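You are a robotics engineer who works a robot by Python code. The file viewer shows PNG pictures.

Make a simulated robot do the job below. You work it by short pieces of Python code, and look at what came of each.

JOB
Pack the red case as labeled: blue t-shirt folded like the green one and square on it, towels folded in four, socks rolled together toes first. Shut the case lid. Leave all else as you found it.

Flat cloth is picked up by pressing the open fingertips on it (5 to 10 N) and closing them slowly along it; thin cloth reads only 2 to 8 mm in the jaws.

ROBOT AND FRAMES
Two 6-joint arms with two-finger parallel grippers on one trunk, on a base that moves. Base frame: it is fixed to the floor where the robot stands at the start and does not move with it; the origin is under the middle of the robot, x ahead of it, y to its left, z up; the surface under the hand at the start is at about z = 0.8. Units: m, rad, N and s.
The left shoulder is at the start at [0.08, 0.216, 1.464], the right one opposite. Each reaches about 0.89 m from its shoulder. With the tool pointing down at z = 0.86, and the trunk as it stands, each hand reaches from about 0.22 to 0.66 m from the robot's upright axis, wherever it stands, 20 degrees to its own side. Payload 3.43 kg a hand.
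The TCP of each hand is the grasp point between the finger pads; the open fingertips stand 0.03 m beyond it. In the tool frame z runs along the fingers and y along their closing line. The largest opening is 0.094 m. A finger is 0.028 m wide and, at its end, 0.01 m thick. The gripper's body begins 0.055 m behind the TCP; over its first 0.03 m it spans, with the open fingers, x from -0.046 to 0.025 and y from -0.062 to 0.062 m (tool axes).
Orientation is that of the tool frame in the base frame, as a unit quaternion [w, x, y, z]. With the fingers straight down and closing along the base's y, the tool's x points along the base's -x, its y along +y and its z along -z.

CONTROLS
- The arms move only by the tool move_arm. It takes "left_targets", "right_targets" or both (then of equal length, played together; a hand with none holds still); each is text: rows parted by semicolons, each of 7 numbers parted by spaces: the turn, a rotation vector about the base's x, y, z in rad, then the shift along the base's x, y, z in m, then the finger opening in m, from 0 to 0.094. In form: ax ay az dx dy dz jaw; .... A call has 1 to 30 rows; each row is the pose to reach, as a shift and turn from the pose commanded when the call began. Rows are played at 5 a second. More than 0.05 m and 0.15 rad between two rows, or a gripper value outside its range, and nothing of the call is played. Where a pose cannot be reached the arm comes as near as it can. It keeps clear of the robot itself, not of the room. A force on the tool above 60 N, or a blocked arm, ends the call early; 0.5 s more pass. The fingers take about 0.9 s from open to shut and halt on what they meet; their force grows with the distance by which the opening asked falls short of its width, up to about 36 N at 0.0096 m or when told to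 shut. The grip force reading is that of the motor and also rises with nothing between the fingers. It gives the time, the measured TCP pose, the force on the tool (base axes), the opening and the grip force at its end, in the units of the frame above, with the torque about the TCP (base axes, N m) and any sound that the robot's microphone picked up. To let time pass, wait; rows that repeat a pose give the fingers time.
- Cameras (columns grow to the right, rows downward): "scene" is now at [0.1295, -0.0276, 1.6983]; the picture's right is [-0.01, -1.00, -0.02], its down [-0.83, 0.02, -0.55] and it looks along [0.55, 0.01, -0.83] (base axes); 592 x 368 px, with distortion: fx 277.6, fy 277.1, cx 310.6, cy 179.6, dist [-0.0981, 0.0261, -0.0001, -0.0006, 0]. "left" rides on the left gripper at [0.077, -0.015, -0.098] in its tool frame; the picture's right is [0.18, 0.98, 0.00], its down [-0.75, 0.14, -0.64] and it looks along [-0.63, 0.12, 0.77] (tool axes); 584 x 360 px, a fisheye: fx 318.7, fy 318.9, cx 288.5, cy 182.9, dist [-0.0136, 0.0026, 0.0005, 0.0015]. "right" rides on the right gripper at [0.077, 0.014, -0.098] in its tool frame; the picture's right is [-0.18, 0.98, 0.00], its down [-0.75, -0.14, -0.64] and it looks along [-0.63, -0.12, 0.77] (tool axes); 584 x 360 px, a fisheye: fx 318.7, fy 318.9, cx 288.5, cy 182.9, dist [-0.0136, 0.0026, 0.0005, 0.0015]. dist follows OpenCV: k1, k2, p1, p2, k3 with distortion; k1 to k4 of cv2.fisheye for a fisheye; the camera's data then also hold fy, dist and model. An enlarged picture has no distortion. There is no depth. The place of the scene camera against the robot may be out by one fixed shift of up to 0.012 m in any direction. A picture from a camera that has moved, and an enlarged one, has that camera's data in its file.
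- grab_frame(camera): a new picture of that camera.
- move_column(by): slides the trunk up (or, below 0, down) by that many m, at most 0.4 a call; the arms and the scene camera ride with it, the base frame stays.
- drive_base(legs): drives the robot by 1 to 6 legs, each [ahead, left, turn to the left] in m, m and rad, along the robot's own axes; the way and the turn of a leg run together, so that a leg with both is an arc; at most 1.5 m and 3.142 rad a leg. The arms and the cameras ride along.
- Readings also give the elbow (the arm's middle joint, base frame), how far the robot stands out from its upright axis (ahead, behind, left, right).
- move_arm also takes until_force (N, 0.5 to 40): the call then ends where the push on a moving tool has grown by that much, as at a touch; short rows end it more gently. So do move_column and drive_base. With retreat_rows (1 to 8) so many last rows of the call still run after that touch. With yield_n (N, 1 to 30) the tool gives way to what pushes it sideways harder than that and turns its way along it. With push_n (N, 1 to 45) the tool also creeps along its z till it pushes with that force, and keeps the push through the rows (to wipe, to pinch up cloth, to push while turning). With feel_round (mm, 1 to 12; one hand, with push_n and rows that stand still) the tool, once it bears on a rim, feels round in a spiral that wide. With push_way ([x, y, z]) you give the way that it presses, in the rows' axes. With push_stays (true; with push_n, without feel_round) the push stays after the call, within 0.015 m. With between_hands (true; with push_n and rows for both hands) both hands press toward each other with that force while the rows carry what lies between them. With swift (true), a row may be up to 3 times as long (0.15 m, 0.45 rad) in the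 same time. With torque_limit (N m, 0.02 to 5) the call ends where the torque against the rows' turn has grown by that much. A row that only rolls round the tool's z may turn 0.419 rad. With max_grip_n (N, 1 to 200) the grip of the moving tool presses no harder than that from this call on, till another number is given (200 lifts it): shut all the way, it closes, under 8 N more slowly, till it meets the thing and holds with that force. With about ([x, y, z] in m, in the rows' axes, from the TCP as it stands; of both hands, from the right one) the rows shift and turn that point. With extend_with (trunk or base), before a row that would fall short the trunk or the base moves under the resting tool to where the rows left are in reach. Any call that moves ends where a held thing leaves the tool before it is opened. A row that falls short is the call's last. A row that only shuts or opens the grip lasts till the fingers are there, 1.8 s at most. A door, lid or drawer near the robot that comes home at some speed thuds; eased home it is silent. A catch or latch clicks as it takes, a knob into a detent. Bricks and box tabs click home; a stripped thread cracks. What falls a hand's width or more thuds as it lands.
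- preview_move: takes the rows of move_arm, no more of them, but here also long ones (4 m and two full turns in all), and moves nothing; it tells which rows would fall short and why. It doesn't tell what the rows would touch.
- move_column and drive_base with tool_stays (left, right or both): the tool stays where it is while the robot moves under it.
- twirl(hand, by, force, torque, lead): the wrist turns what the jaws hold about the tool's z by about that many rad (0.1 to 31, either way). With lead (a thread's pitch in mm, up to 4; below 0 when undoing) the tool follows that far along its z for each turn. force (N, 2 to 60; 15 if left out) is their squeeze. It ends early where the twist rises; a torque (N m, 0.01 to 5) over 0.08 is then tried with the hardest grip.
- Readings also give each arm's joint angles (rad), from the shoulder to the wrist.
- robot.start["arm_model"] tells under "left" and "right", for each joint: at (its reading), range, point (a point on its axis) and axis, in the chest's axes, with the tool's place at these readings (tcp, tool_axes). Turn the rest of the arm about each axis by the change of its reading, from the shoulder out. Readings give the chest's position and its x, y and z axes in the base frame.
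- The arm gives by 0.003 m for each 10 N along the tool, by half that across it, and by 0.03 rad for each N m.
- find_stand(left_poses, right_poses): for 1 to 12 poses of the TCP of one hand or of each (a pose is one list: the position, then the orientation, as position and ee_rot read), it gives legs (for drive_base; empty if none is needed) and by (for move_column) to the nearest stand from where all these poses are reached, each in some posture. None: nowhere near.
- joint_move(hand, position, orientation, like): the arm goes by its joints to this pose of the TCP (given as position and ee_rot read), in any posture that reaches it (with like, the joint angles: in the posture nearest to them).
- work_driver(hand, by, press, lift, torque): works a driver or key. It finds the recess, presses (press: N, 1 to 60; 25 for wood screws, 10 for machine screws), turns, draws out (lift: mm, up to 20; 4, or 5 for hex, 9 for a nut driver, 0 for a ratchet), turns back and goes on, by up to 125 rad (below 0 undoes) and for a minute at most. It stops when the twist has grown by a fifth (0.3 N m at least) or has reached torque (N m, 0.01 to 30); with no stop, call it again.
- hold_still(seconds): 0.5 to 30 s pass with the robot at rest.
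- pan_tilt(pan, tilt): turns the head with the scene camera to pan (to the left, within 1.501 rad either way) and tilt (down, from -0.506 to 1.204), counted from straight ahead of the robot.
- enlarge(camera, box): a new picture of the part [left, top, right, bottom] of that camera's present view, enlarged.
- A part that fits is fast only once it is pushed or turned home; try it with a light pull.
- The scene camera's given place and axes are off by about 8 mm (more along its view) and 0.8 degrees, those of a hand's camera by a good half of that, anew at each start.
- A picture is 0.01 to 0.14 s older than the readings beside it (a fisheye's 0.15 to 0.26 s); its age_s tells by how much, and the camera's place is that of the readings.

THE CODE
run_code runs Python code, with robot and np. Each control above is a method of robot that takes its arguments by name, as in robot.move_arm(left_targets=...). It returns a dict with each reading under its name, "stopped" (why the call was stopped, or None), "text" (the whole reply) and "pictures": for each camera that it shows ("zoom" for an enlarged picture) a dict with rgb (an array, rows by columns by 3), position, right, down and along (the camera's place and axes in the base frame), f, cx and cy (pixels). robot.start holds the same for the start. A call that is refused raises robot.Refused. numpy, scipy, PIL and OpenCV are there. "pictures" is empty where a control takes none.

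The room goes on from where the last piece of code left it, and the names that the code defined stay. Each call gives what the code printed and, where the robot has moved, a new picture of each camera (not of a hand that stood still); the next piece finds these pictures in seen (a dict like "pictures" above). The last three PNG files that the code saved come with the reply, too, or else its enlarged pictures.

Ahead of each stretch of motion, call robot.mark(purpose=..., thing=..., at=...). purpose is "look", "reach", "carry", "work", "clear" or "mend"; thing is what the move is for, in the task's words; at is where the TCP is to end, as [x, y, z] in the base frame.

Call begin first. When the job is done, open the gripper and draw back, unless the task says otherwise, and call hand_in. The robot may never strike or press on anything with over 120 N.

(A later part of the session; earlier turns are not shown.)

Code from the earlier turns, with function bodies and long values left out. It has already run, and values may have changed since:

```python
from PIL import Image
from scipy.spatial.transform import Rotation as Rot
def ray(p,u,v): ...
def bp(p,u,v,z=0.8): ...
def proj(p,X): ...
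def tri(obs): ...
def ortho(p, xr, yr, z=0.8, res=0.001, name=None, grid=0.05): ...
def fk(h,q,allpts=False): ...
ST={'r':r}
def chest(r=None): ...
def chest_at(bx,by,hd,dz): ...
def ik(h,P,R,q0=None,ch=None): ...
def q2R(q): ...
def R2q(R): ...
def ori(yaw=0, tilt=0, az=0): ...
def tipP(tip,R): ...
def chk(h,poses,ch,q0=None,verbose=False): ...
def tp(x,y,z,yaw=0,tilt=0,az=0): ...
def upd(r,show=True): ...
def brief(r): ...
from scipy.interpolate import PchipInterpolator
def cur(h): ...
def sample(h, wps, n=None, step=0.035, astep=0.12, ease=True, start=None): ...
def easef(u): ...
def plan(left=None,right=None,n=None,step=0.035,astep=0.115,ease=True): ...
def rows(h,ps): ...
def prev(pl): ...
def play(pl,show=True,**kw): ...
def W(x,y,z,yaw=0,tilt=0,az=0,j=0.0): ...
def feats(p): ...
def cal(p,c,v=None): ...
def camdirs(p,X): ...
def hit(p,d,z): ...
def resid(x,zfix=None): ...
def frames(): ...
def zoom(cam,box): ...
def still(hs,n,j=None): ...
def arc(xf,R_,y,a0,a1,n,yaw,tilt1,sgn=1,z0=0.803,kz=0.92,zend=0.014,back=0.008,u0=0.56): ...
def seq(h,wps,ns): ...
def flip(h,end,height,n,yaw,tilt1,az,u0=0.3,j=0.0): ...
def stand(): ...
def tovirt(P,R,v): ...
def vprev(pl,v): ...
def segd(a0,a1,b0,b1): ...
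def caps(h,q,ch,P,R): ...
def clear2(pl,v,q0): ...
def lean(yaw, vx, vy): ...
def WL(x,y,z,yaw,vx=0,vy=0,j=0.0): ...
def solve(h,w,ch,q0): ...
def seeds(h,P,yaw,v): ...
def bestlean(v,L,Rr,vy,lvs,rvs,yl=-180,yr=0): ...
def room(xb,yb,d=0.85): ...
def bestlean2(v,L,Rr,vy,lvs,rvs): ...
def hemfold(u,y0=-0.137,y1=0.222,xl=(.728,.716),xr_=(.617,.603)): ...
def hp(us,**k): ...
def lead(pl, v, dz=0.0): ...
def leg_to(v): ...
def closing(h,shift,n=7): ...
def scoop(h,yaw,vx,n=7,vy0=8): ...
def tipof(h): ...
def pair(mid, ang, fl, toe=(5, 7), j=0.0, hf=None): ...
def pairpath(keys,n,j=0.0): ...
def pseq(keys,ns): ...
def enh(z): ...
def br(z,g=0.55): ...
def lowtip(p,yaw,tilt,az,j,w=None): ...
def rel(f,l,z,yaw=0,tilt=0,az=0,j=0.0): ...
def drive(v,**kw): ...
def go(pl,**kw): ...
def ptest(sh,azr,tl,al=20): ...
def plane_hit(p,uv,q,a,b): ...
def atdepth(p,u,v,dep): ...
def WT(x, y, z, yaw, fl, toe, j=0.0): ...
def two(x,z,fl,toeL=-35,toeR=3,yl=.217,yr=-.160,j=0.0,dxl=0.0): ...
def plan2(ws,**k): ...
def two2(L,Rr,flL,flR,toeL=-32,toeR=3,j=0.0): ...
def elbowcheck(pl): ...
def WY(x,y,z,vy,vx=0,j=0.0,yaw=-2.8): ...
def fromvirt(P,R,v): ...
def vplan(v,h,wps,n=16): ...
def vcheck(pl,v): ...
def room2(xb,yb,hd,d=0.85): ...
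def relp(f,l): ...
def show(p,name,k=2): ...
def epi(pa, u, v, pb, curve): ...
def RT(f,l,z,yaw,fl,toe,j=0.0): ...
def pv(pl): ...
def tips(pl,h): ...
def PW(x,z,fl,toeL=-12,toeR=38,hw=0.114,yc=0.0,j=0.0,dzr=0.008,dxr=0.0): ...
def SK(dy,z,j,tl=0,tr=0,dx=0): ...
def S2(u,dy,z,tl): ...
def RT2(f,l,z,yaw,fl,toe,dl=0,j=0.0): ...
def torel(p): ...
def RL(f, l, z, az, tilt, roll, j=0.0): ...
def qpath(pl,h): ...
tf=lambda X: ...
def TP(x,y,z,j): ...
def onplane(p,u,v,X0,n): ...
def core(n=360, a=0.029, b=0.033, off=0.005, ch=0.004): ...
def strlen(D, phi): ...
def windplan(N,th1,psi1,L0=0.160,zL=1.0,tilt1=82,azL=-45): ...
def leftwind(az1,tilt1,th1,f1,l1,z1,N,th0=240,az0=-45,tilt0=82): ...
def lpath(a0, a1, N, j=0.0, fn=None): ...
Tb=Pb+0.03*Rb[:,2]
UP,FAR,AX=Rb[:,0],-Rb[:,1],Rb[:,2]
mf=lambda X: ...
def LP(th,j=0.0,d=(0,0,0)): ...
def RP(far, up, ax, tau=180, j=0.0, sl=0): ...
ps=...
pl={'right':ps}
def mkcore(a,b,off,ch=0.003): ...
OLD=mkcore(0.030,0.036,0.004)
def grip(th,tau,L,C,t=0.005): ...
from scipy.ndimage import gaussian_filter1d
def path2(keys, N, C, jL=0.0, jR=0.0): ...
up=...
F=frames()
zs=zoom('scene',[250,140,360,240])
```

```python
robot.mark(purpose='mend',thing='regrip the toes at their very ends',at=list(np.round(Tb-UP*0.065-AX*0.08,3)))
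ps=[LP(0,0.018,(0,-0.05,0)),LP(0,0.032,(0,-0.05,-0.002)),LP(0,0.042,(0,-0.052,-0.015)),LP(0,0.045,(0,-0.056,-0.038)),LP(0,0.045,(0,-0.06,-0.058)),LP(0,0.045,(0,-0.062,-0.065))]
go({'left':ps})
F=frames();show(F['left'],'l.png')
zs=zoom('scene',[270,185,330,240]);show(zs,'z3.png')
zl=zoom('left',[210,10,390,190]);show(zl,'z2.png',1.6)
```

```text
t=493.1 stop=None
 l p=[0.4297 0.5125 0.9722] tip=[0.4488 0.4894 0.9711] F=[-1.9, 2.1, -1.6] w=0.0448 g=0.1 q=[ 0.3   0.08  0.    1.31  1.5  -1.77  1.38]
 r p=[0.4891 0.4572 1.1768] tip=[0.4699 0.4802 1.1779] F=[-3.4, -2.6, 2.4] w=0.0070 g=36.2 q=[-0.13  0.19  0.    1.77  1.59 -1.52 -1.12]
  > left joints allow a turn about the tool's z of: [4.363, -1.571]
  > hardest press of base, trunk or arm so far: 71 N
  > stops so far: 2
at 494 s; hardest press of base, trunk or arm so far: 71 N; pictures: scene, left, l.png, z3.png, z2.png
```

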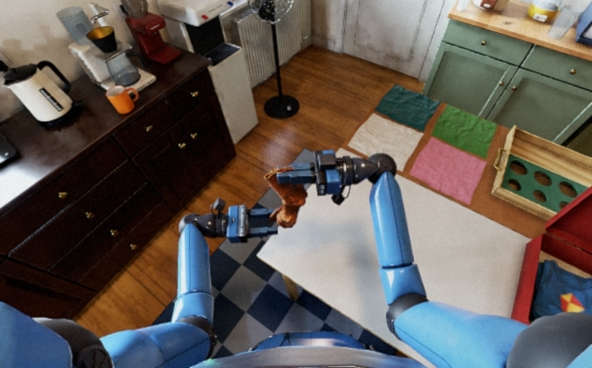

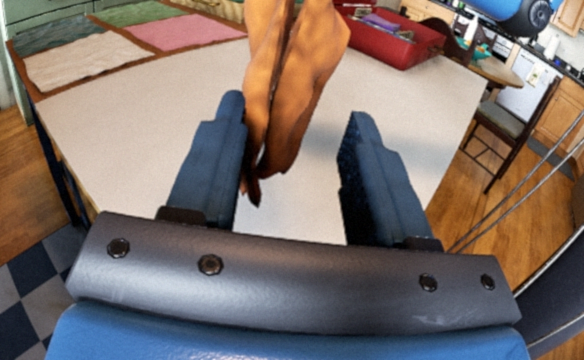

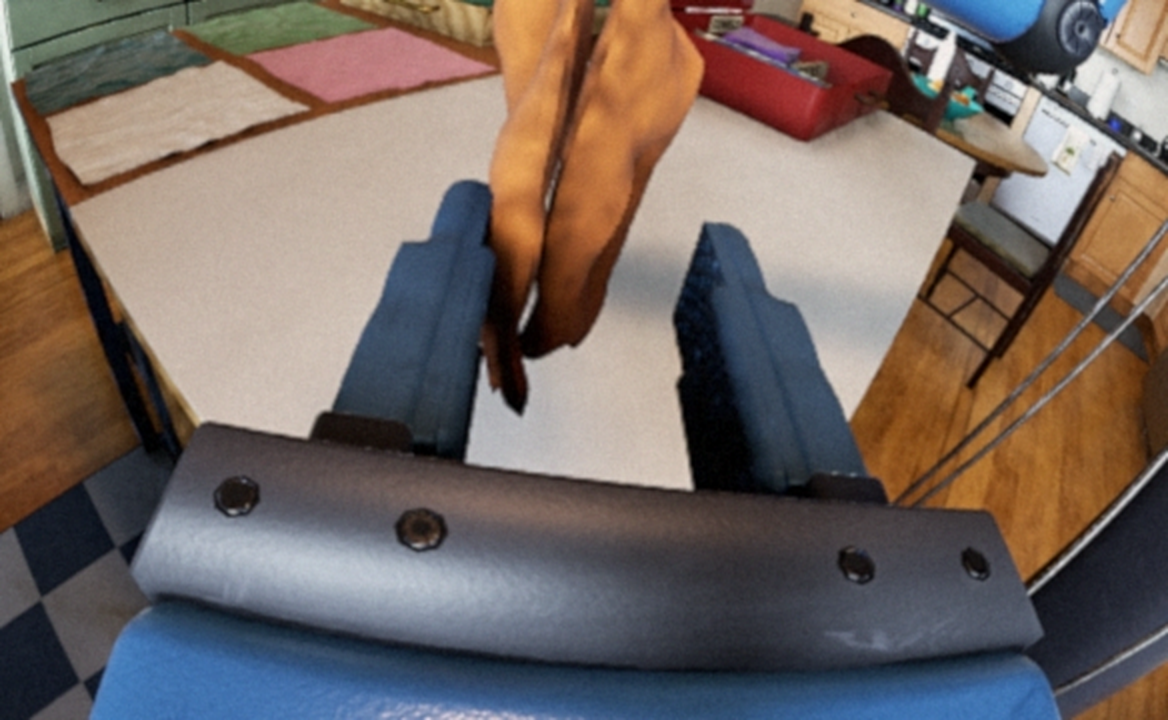

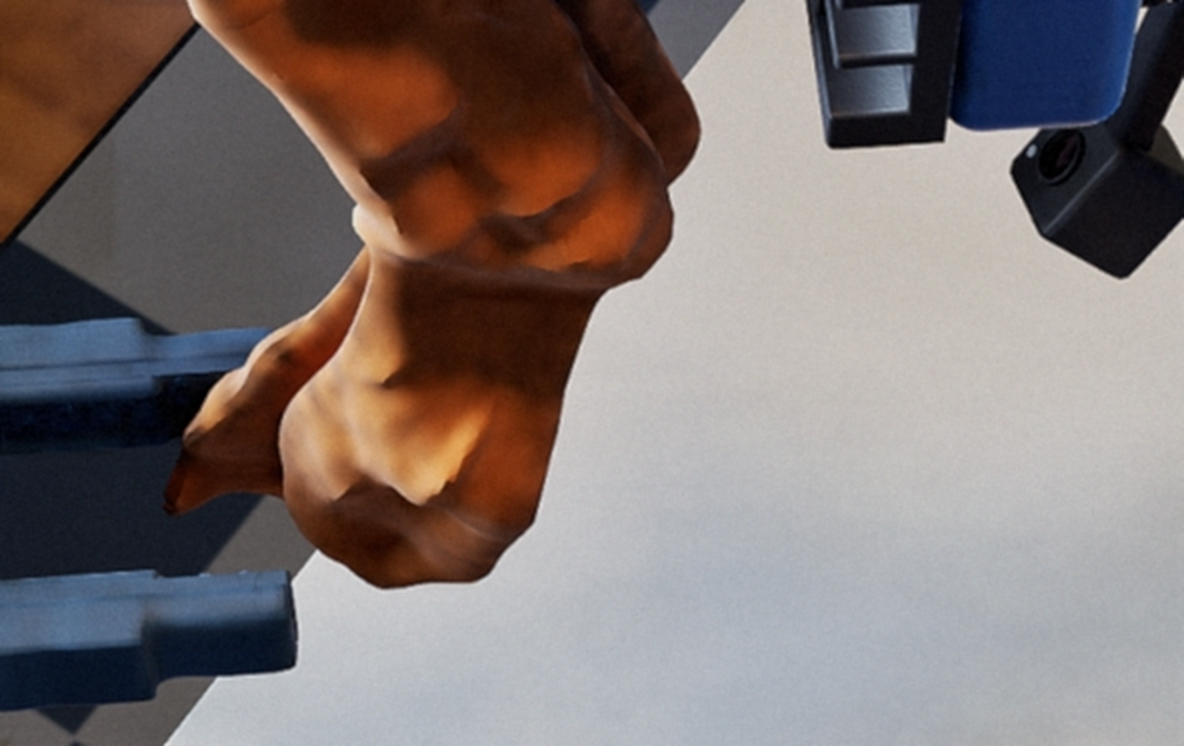

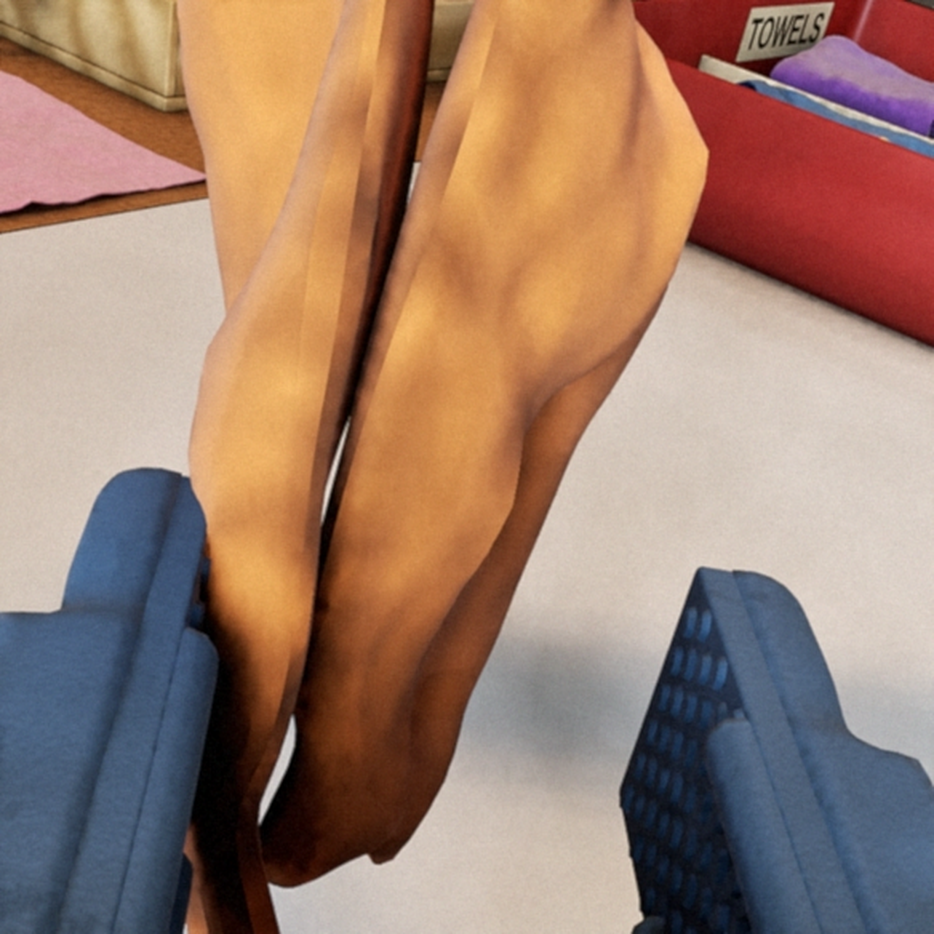

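```python
zl=zoom('left',[215,110,335,230]);im=np.clip((zl['rgb']/255.)**0.55*255,0,255).astype(np.uint8);Image.fromarray(im).resize((1000,1000),Image.LANCZOS).save('z2.png')
P,R=cur('left');T=tipof('left')
x=tri([(F['left'],260.5,206),(zs,86,257)]);print('A prong',tf(x[0]),mf(x[0]),x[1])
eA=[(86,257),(83,247),(92,220),(107,193),(125,175),(150,158),(170,138),(184,122)]
for uv in [(258,180),(263,150),(269,120),(275,95),(282,65),(290,35)]:
    X,e,_=epi(F['left'],*uv,zs,eA);print('A instep',uv,tf(X),e)
eB=[(195,294),(175,282),(152,266),(141,240),(140,210),(152,192),(170,175),(182,150),(186,125)]
for uv in [(263,175),(268,150),(272,120),(280,90),(288,60),(297,30)]:
    X,e,_=epi(F['left'],*uv,zs,eB);print('B instep',uv,tf(X),e)
print('cuff grip',tf(tipof('right')))
```

```text
A prong [-0.0299 -0.0094 -0.0251] [ 0.0094 -0.0911 -0.0903] [0.0005240645129244199, 0.0005240645129244314]
A instep (258, 180) [-0.016  -0.0126 -0.0234] 0.0001
A instep (263, 150) [-0.0027 -0.0127 -0.0199] 0.0002
A instep (269, 120) [ 0.0093 -0.0121 -0.0159] 0.0001
A instep (275, 95) [ 0.019  -0.0114 -0.0128] 0.0001
A instep (282, 65) [ 0.0299 -0.0105 -0.0078] 0.0001
A instep (290, 35) [ 0.041  -0.0094 -0.0016] 0.0
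B instep (263, 175) [-0.0326 -0.0098  0.0007] 0.0
B instep (268, 150) [-0.0159 -0.0094 -0.0007] 0.0001
B instep (272, 120) [ 0.0003 -0.0101  0.0002] 0.0001
B instep (280, 90) [ 0.0146 -0.009   0.0028] 0.0001
B instep (288, 60) [ 0.0275 -0.0078  0.0074] 0.0001
B instep (297, 30) [ 0.0403 -0.0062  0.0135] 0.0
cuff grip [ 0.2075 -0.01    0.0126]
at 494 s; hardest press of base, trunk or arm so far: 71 N; pictures: z2.png
```

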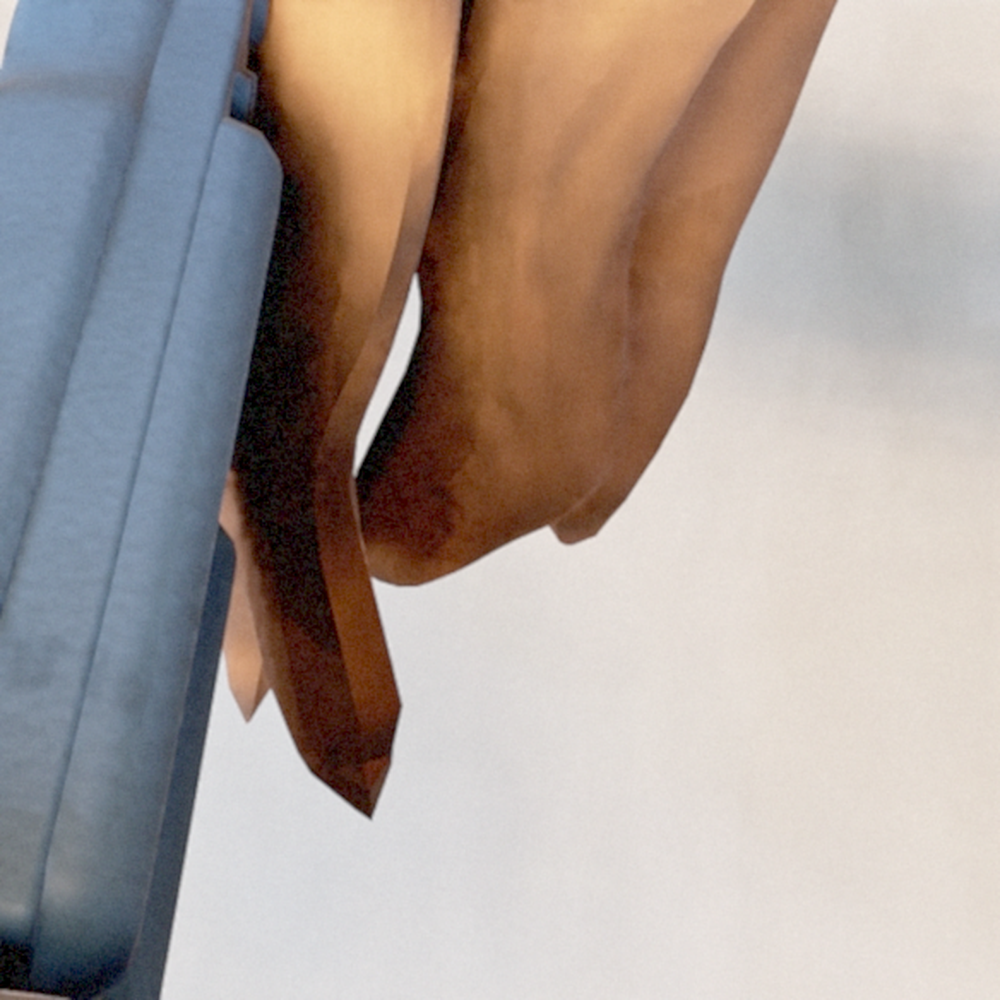

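```python
P0,R0=cur('left');T0=tipof('left')
def TQ(x,y,z,pitch,j):
    R=R0@Rot.from_rotvec([0,np.radians(-pitch),0]).as_matrix();return (tipP(T0+R0@np.array([x,y,z]),R),R,j)
print(TQ(0,0,0,12,0)[1][:,2])
ps=[TQ(-0.006,0.005,0,3,0.045),TQ(-0.011,0.011,0.001,7,0.045),TQ(-0.012,0.013,0.008,10,0.045),TQ(-0.013,0.013,0.017,12,0.045),TQ(-0.014,0.012,0.024,12,0.042)]
go({'left':ps})
F=frames();show(F['left'],'l.png')
zs=zoom('scene',[270,185,330,240]);show(zs,'z3.png')
```

```text
[ 0.6175 -0.7475 -0.2449]
t=495.7 stop=None
 l p=[0.4363 0.4862 0.9629] tip=[0.4549 0.4638 0.9557] F=[-3.3, 2.8, -1.0] w=0.0418 g=0.2 q=[ 0.22  0.01  0.    1.5   1.32 -1.68  1.48]
 r p=[0.4892 0.4571 1.1768] tip=[0.47   0.4801 1.1779] F=[-3.3, -2.5, 2.4] w=0.0070 g=36.0 q=[-0.13  0.19  0.    1.77  1.59 -1.52 -1.12]
  > left joints allow a turn about the tool's z of: [4.363, -1.396]
  > hardest press of base, trunk or arm so far: 71 N
  > stops so far: 2
at 496 s; hardest press of base, trunk or arm so far: 71 N; pictures: scene, left, l.png, z3.png
```

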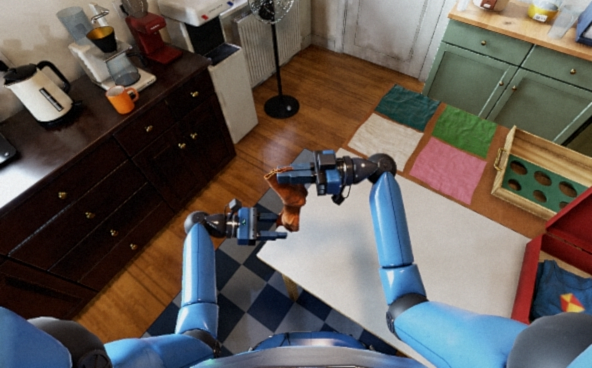

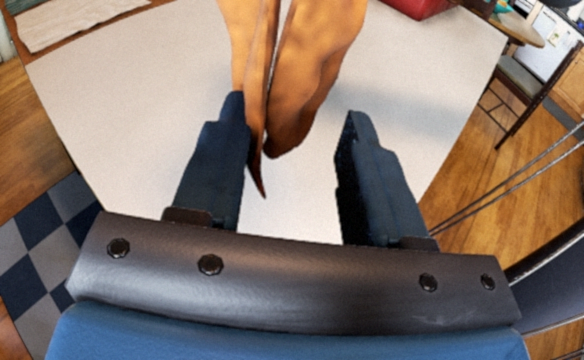

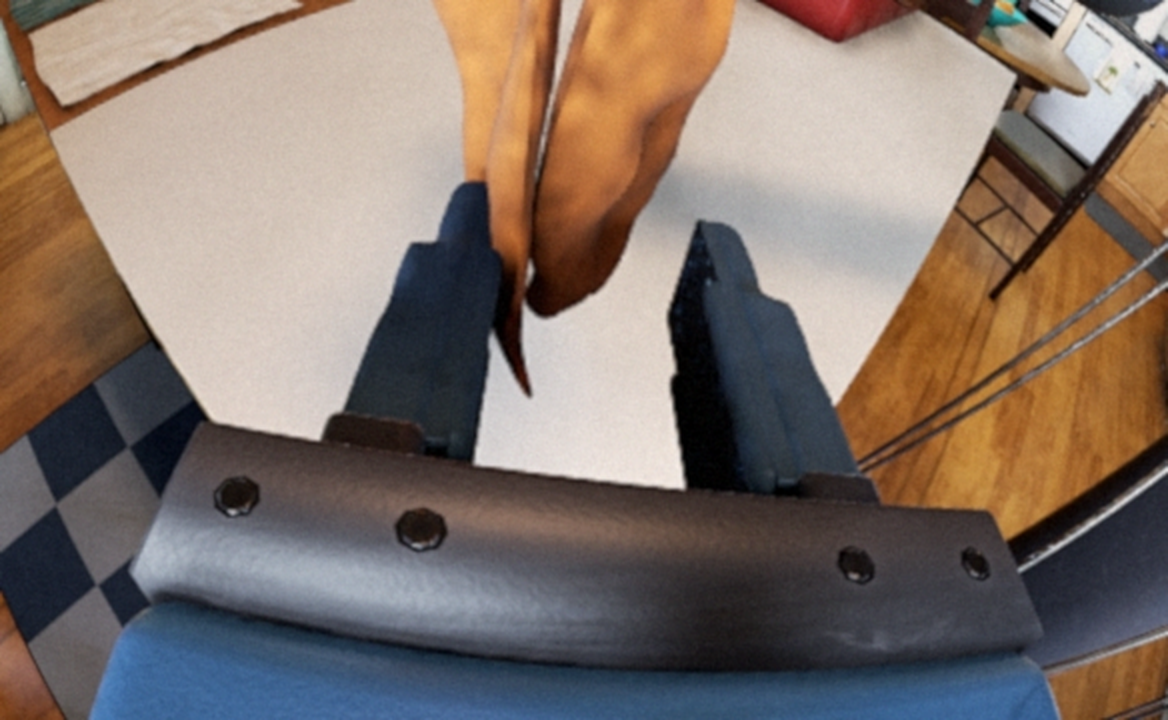

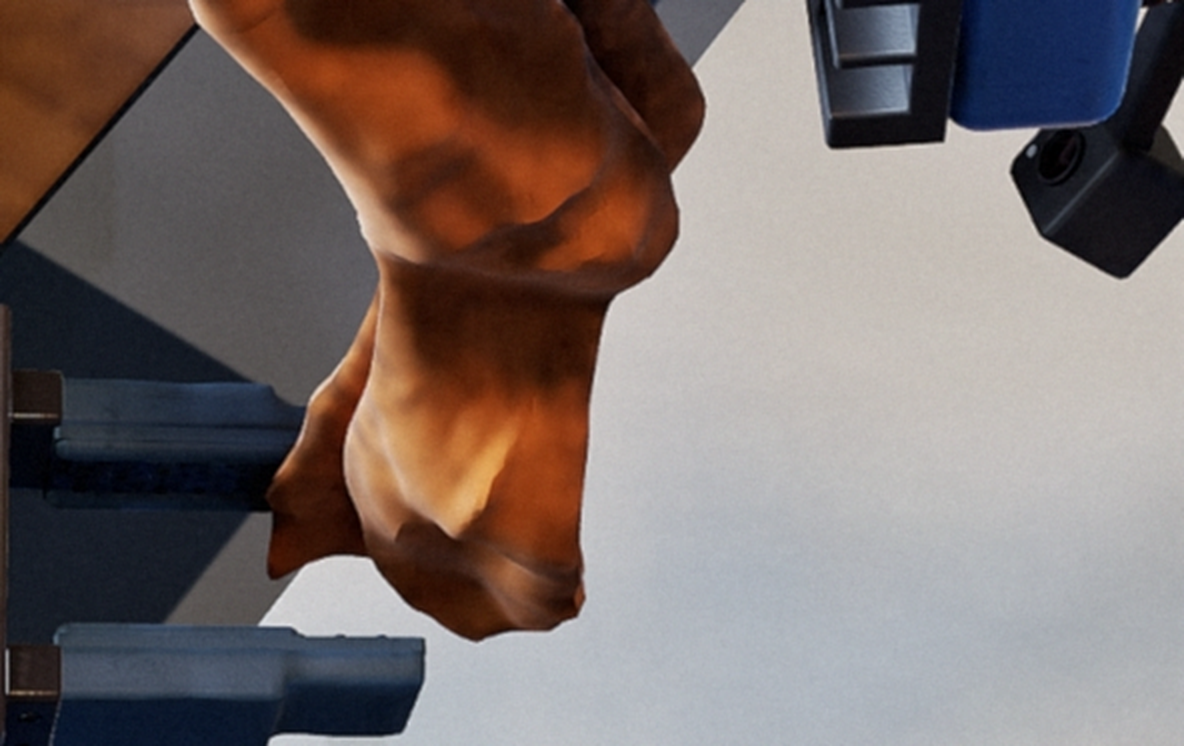

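```python
P,R=cur('left');T=tipof('left')
x=tri([(F['left'],264.5,198),(zs,135,289)]);print('A prong',tf(x[0]),x[1])
eA=[(135,289),(134,248),(145,222),(156,198),(172,178),(189,148)]
for uv in [(260,170),(263,140),(267,110),(271,80),(275,50),(279,20)]:
    X,e,_=epi(F['left'],*uv,zs,eA);print('A instep',uv,tf(X),e)
eB=[(238,320),(215,309),(195,290),(180,268),(172,238),(176,210),(186,185),(190,145)]
for uv in [(265,152),(267,130),(268,105),(273,80),(278,50),(284,20)]:
    X,e,_=epi(F['left'],*uv,zs,eB);print('B instep',uv,tf(X),e)
print('B low',[ (tf(x[0]),x[1]) for x in [tri([(F['left'],272,158),(zs,238,320)]),tri([(F['left'],298,147),(zs,288,308)])]])
print('cuff grip',tf(tipof('right')))
```

```text
A prong [-0.0269 -0.0076 -0.0236] [0.0009981114113506208, 0.000998111411350372]
A instep (260, 170) [-0.008  -0.0125 -0.0268] 0.0
A instep (263, 140) [ 0.0066 -0.0131 -0.0275] 0.0001
A instep (267, 110) [ 0.0189 -0.0135 -0.0265] 0.0
A instep (271, 80) [ 0.03   -0.014  -0.0255] 0.0001
A instep (275, 50) [ 0.0406 -0.0143 -0.0246] 0.0
A instep (279, 20) [ 0.0504 -0.0147 -0.0219] 0.0
B instep (265, 152) [-0.0132 -0.0109 -0.0067] 0.0
B instep (267, 130) [ 0.0011 -0.0118 -0.0109] 0.0001
B instep (268, 105) [ 0.0144 -0.0133 -0.0137] 0.0001
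B instep (273, 80) [ 0.0257 -0.013  -0.0147] 0.0
B instep (278, 50) [ 0.0379 -0.0131 -0.0152] 0.0001
B instep (284, 20) [ 0.0492 -0.0129 -0.0149] 0.0001
B low [(array([-0.0412, -0.0025,  0.0246]), [0.003132994370780951, 0.0031329943707811714]), (array([-0.0337,  0.0051,  0.0405]), [0.006930392755335875, 0.006930392755335944])]
cuff grip [ 0.2151 -0.021  -0.0564]
at 496 s; hardest press of base, trunk or arm so far: 71 N; pictures: none, as the robot has not moved
```

```python
P1,R1=cur('left')
def TP1(x,y,z,j): return (P1+R1@np.array([x,y,z]),R1,j)
go({'left':[TP1(0,-0.007,0.002,0.036),TP1(0,-0.014,0.005,0.024),TP1(0,-0.016,0.006,0.014),TP1(0,-0.016,0.006,0.013)]})
F=frames();show(F['left'],'l.png')
zs=zoom('scene',[270,185,330,240]);show(zs,'z3.png')
```

```text
t=497.2 stop=None
 l p=[0.4519 0.4913 0.9614] tip=[0.4705 0.4689 0.9542] F=[-2.0, 1.5, -0.6] w=0.0141 g=0.1 q=[ 0.2   0.05  0.    1.45  1.32 -1.66  1.48]
 r p=[0.4892 0.457  1.1768] tip=[0.47   0.48   1.1779] F=[-3.4, -2.6, 2.3] w=0.0070 g=36.3 q=[-0.13  0.19  0.    1.77  1.59 -1.52 -1.12]
  > left joints allow a turn about the tool's z of: [4.363, -1.396]
  > hardest press of base, trunk or arm so far: 71 N
  > stops so far: 2
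at 498 s; hardest press of base, trunk or arm so far: 71 N; pictures: scene, left, l.png, z3.png
```

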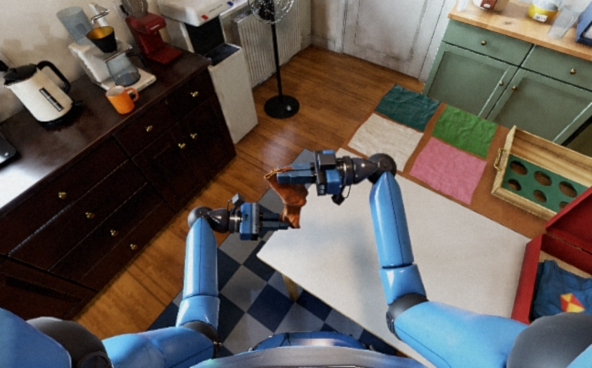

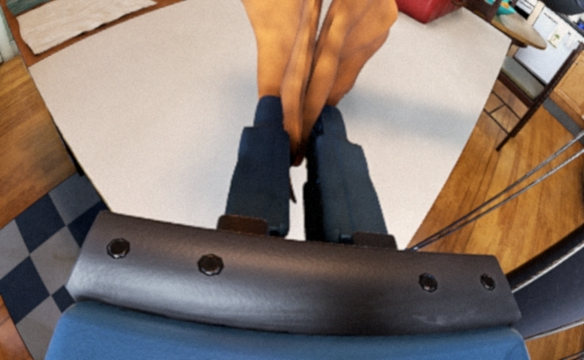

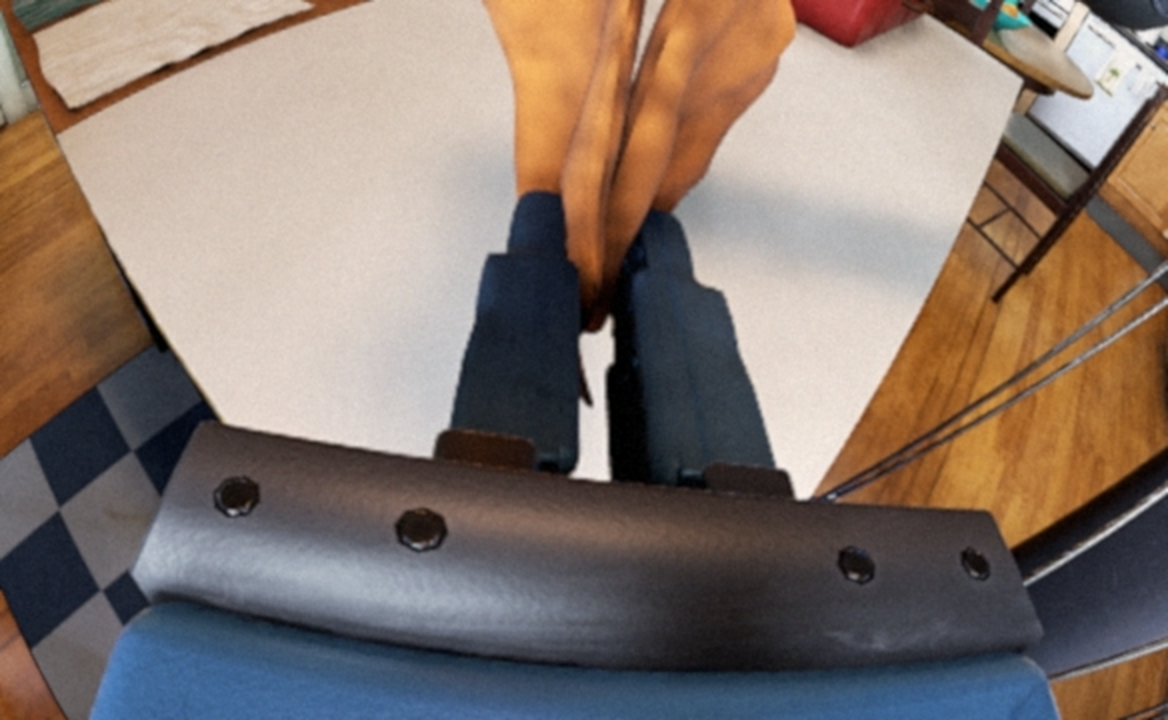

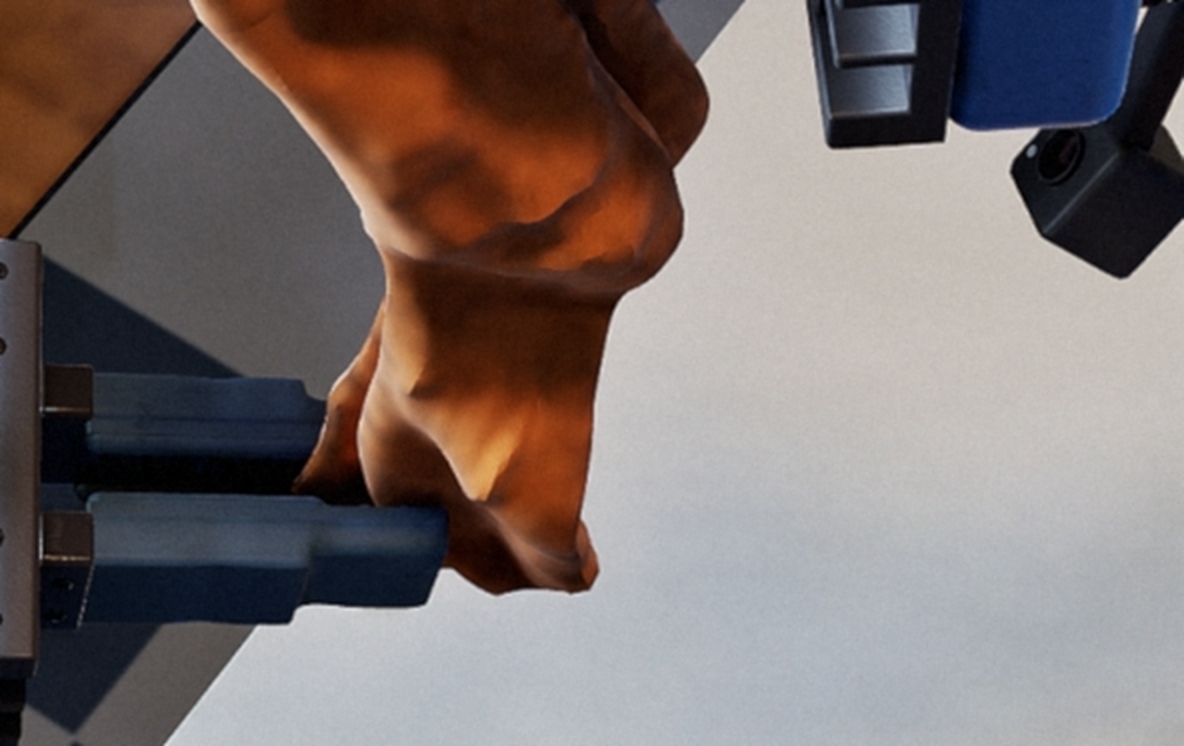

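```python
go({'left':[TP1(0.001,-0.018,0.005,0.03),TP1(0.002,-0.02,0.0,0.046),TP1(0.003,-0.02,-0.006,0.046),TP1(0.003,-0.02,-0.007,0.046)]})
F=frames();show(F['left'],'l.png')
zs=zoom('scene',[270,185,330,240]);show(zs,'z3.png')
```

```text
t=498.8 stop=None
 l p=[0.4481 0.5044 0.9676] tip=[0.4667 0.482  0.9604] F=[-1.4, 1.6, -0.9] w=0.0459 g=0.0 q=[ 0.23  0.07  0.    1.45  1.32 -1.69  1.48]
 r p=[0.4891 0.4571 1.1768] tip=[0.4699 0.4801 1.1779] F=[-3.4, -2.6, 2.3] w=0.0070 g=36.0 q=[-0.13  0.19  0.    1.77  1.59 -1.52 -1.12]
  > left joints allow a turn about the tool's z of: [4.363, -1.396]
  > hardest press of base, trunk or arm so far: 71 N
  > stops so far: 2
at 501 s; hardest press of base, trunk or arm so far: 71 N; pictures: scene, left, l.png, z3.png
```

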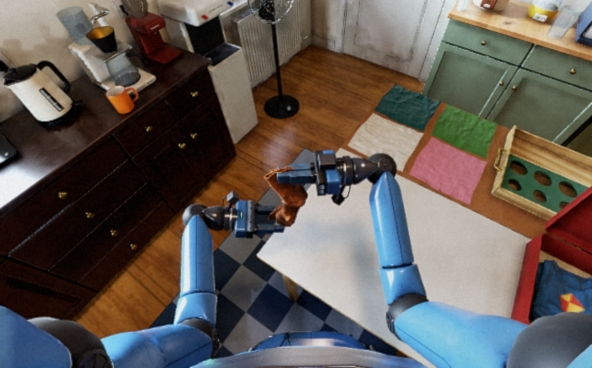

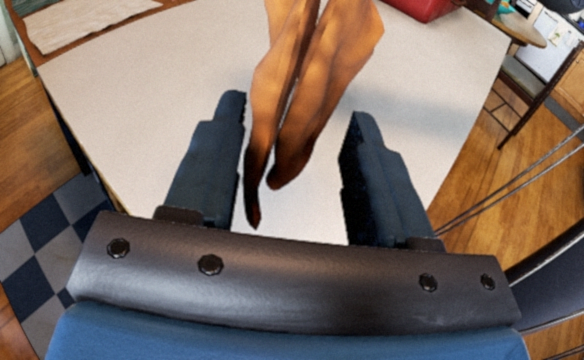

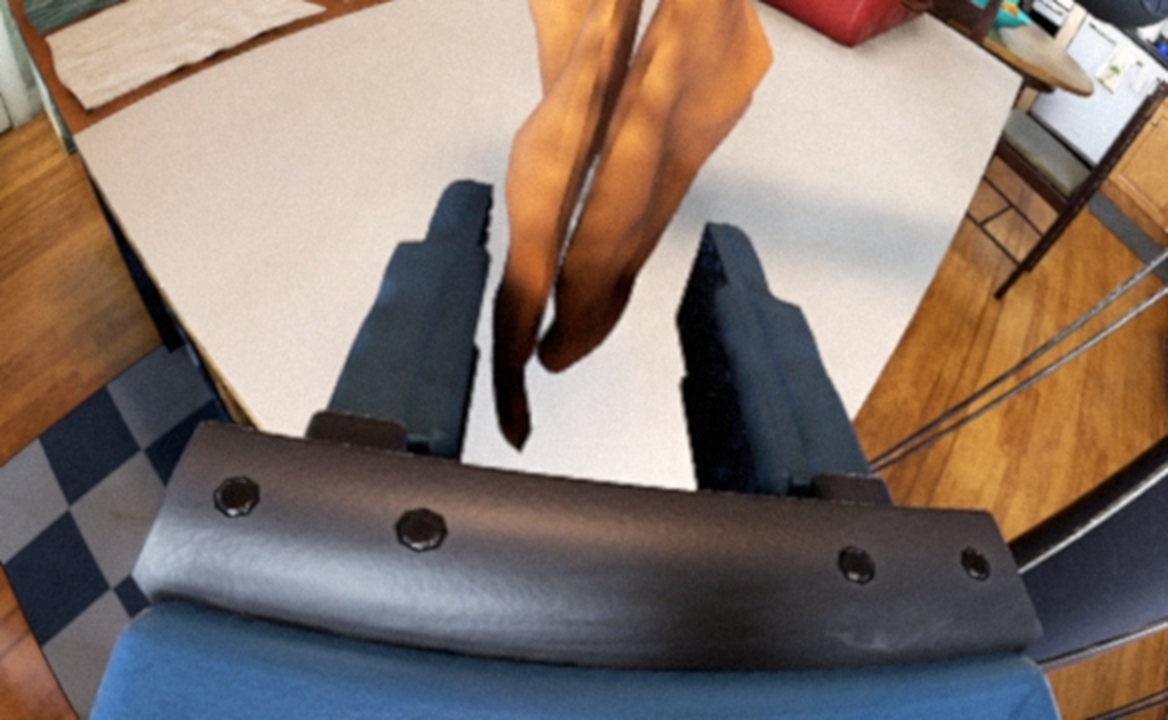

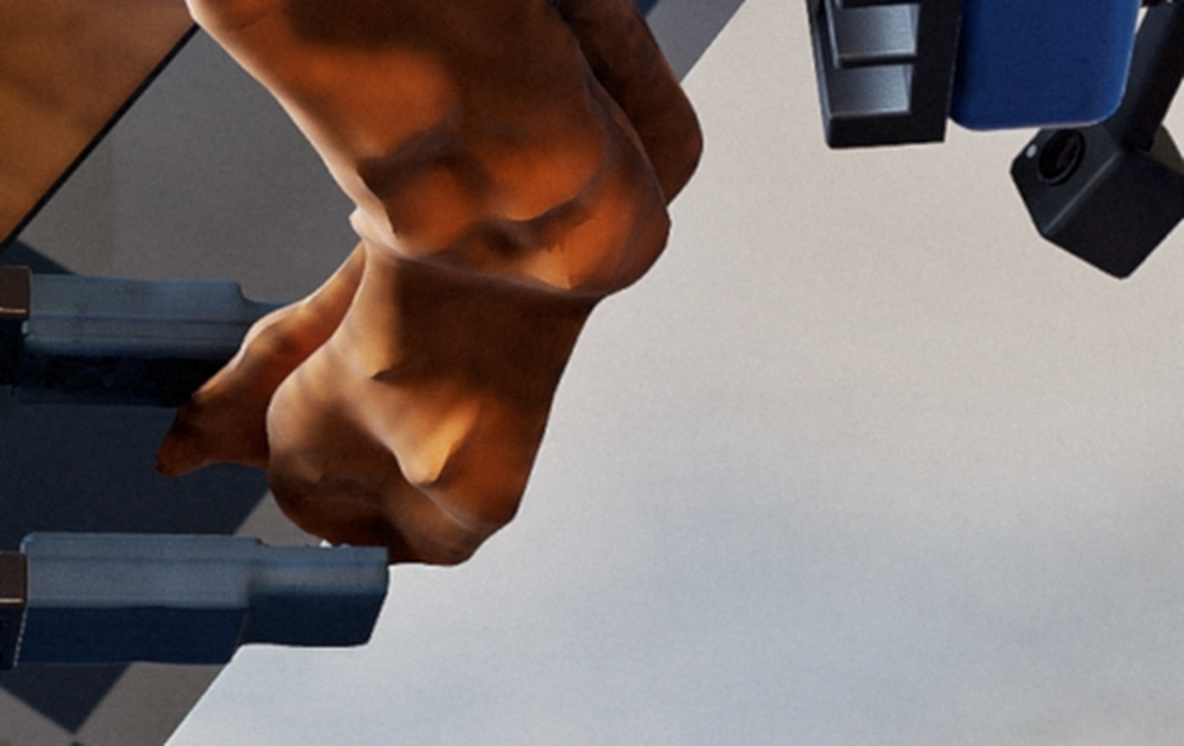

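```python
go({'left':[TP1(0.003,-0.022,-0.007,0.034),TP1(0.003,-0.024,-0.007,0.018)]+[TP1(0.003,-0.024,-0.007,0.0)]*3})
F=frames();show(F['left'],'l.png')
zs=zoom('scene',[265,165,335,240]);show(zs,'z3.png')
P,R=cur('left');T=tipof('left');print(tf(tipof('right')),mf(T),R.T@cur('right')[1])
```

```text
t=502.1 stop=None
 l p=[0.4506 0.5058 0.9668] tip=[0.4692 0.4834 0.9595] F=[-1.6, 1.9, -1.0] w=0.0063 g=35.9 q=[ 0.23  0.08  0.    1.44  1.32 -1.69  1.49]
 r p=[0.4892 0.4571 1.1768] tip=[0.47   0.4801 1.1779] F=[-3.4, -2.6, 2.3] w=0.0070 g=36.2 q=[-0.13  0.19  0.    1.77  1.59 -1.52 -1.12]
  > left joints allow a turn about the tool's z of: [4.363, -1.396]
  > hardest press of base, trunk or arm so far: 71 N
  > stops so far: 2
[ 0.2126  0.0029 -0.0499] [ 0.0119 -0.0721 -0.0471] [[-0.9773  0.0483 -0.2065]
 [ 0.0497  0.9988 -0.0019]
 [ 0.2061 -0.0121 -0.9784]]
at 505 s; hardest press of base, trunk or arm so far: 71 N; pictures: scene, left, l.png, z3.png
```

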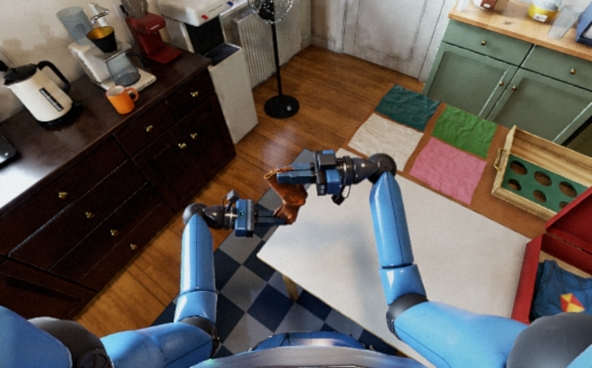

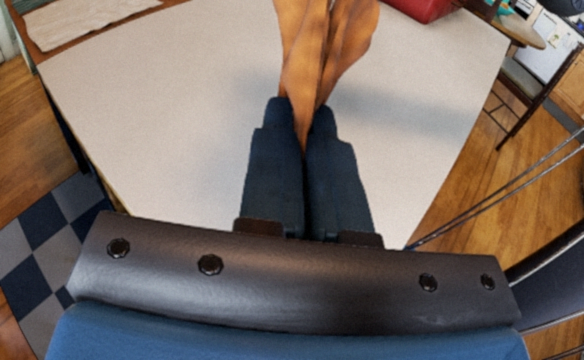

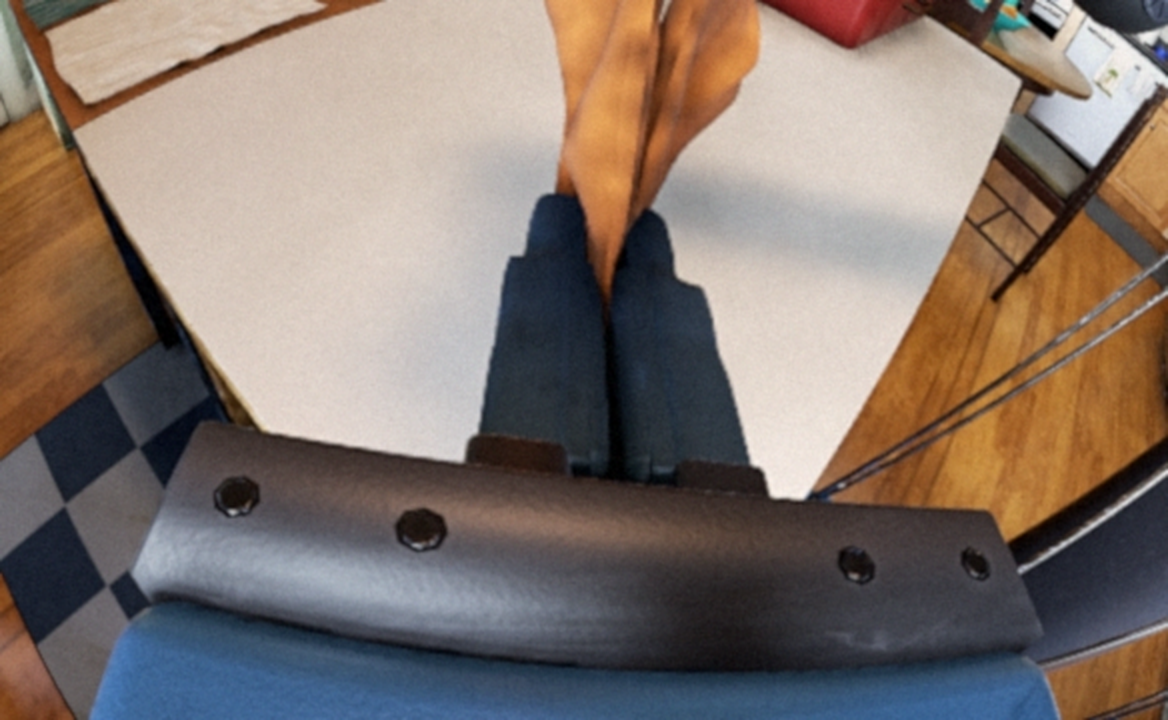

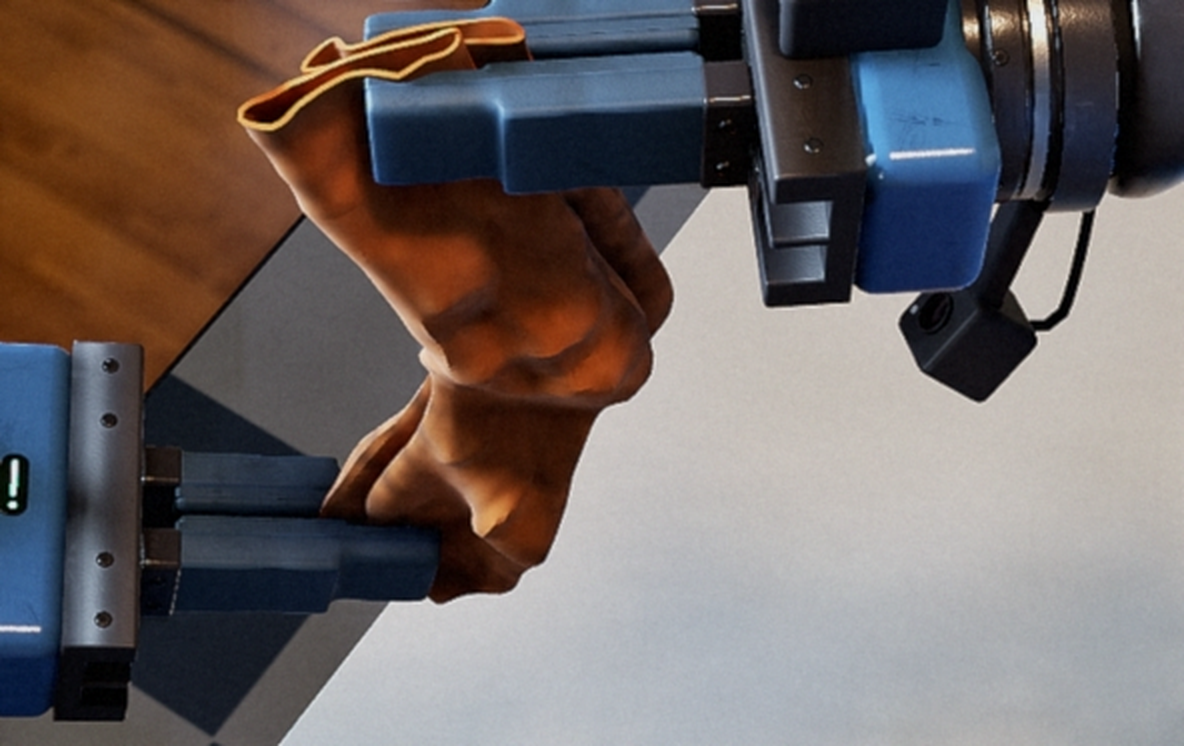

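```python
robot.mark(purpose='work',thing='draw both socks taut for rolling',at=list(np.round(Tb-UP*0.075-AX*0.03,3)))
go(plan(left=[LP(0,0.0,(0.005,-0.072,0))],right=[RP(0.005,0.152,-0.048,0)],n=5))
def Fz(): return np.array(ST['r']['left_contact_force']),np.array(ST['r']['right_contact_force'])
print(mf(tipof('right'))-mf(tipof('left')))
F=frames();show(F['left'],'l.png')
zs=zoom('scene',[265,165,335,240]);show(zs,'z3.png')
```

```text
t=507.6 stop=None
 l p=[0.4752 0.4663 0.9592] tip=[0.4943 0.4432 0.9581] F=[-3.0, 2.5, -0.7] w=0.0063 g=35.8 q=[ 0.12  0.09  0.    1.26  1.53 -1.6   1.35]
 r p=[0.4872 0.4506 1.1826] tip=[0.468  0.4736 1.1835] F=[-3.5, -2.7, 2.3] w=0.0070 g=36.3 q=[-0.12  0.18  0.    1.81  1.58 -1.53 -1.15]
  > left joints allow a turn about the tool's z of: [4.363, -1.571]
  > right joints allow a turn about the tool's z of: [4.014, -1.745]
  > hardest press of base, trunk or arm so far: 71 N
  > stops so far: 2
[-0.0008  0.2239 -0.0481]
at 510 s; hardest press of base, trunk or arm so far: 71 N; pictures: scene, right, left, l.png, z3.png
```

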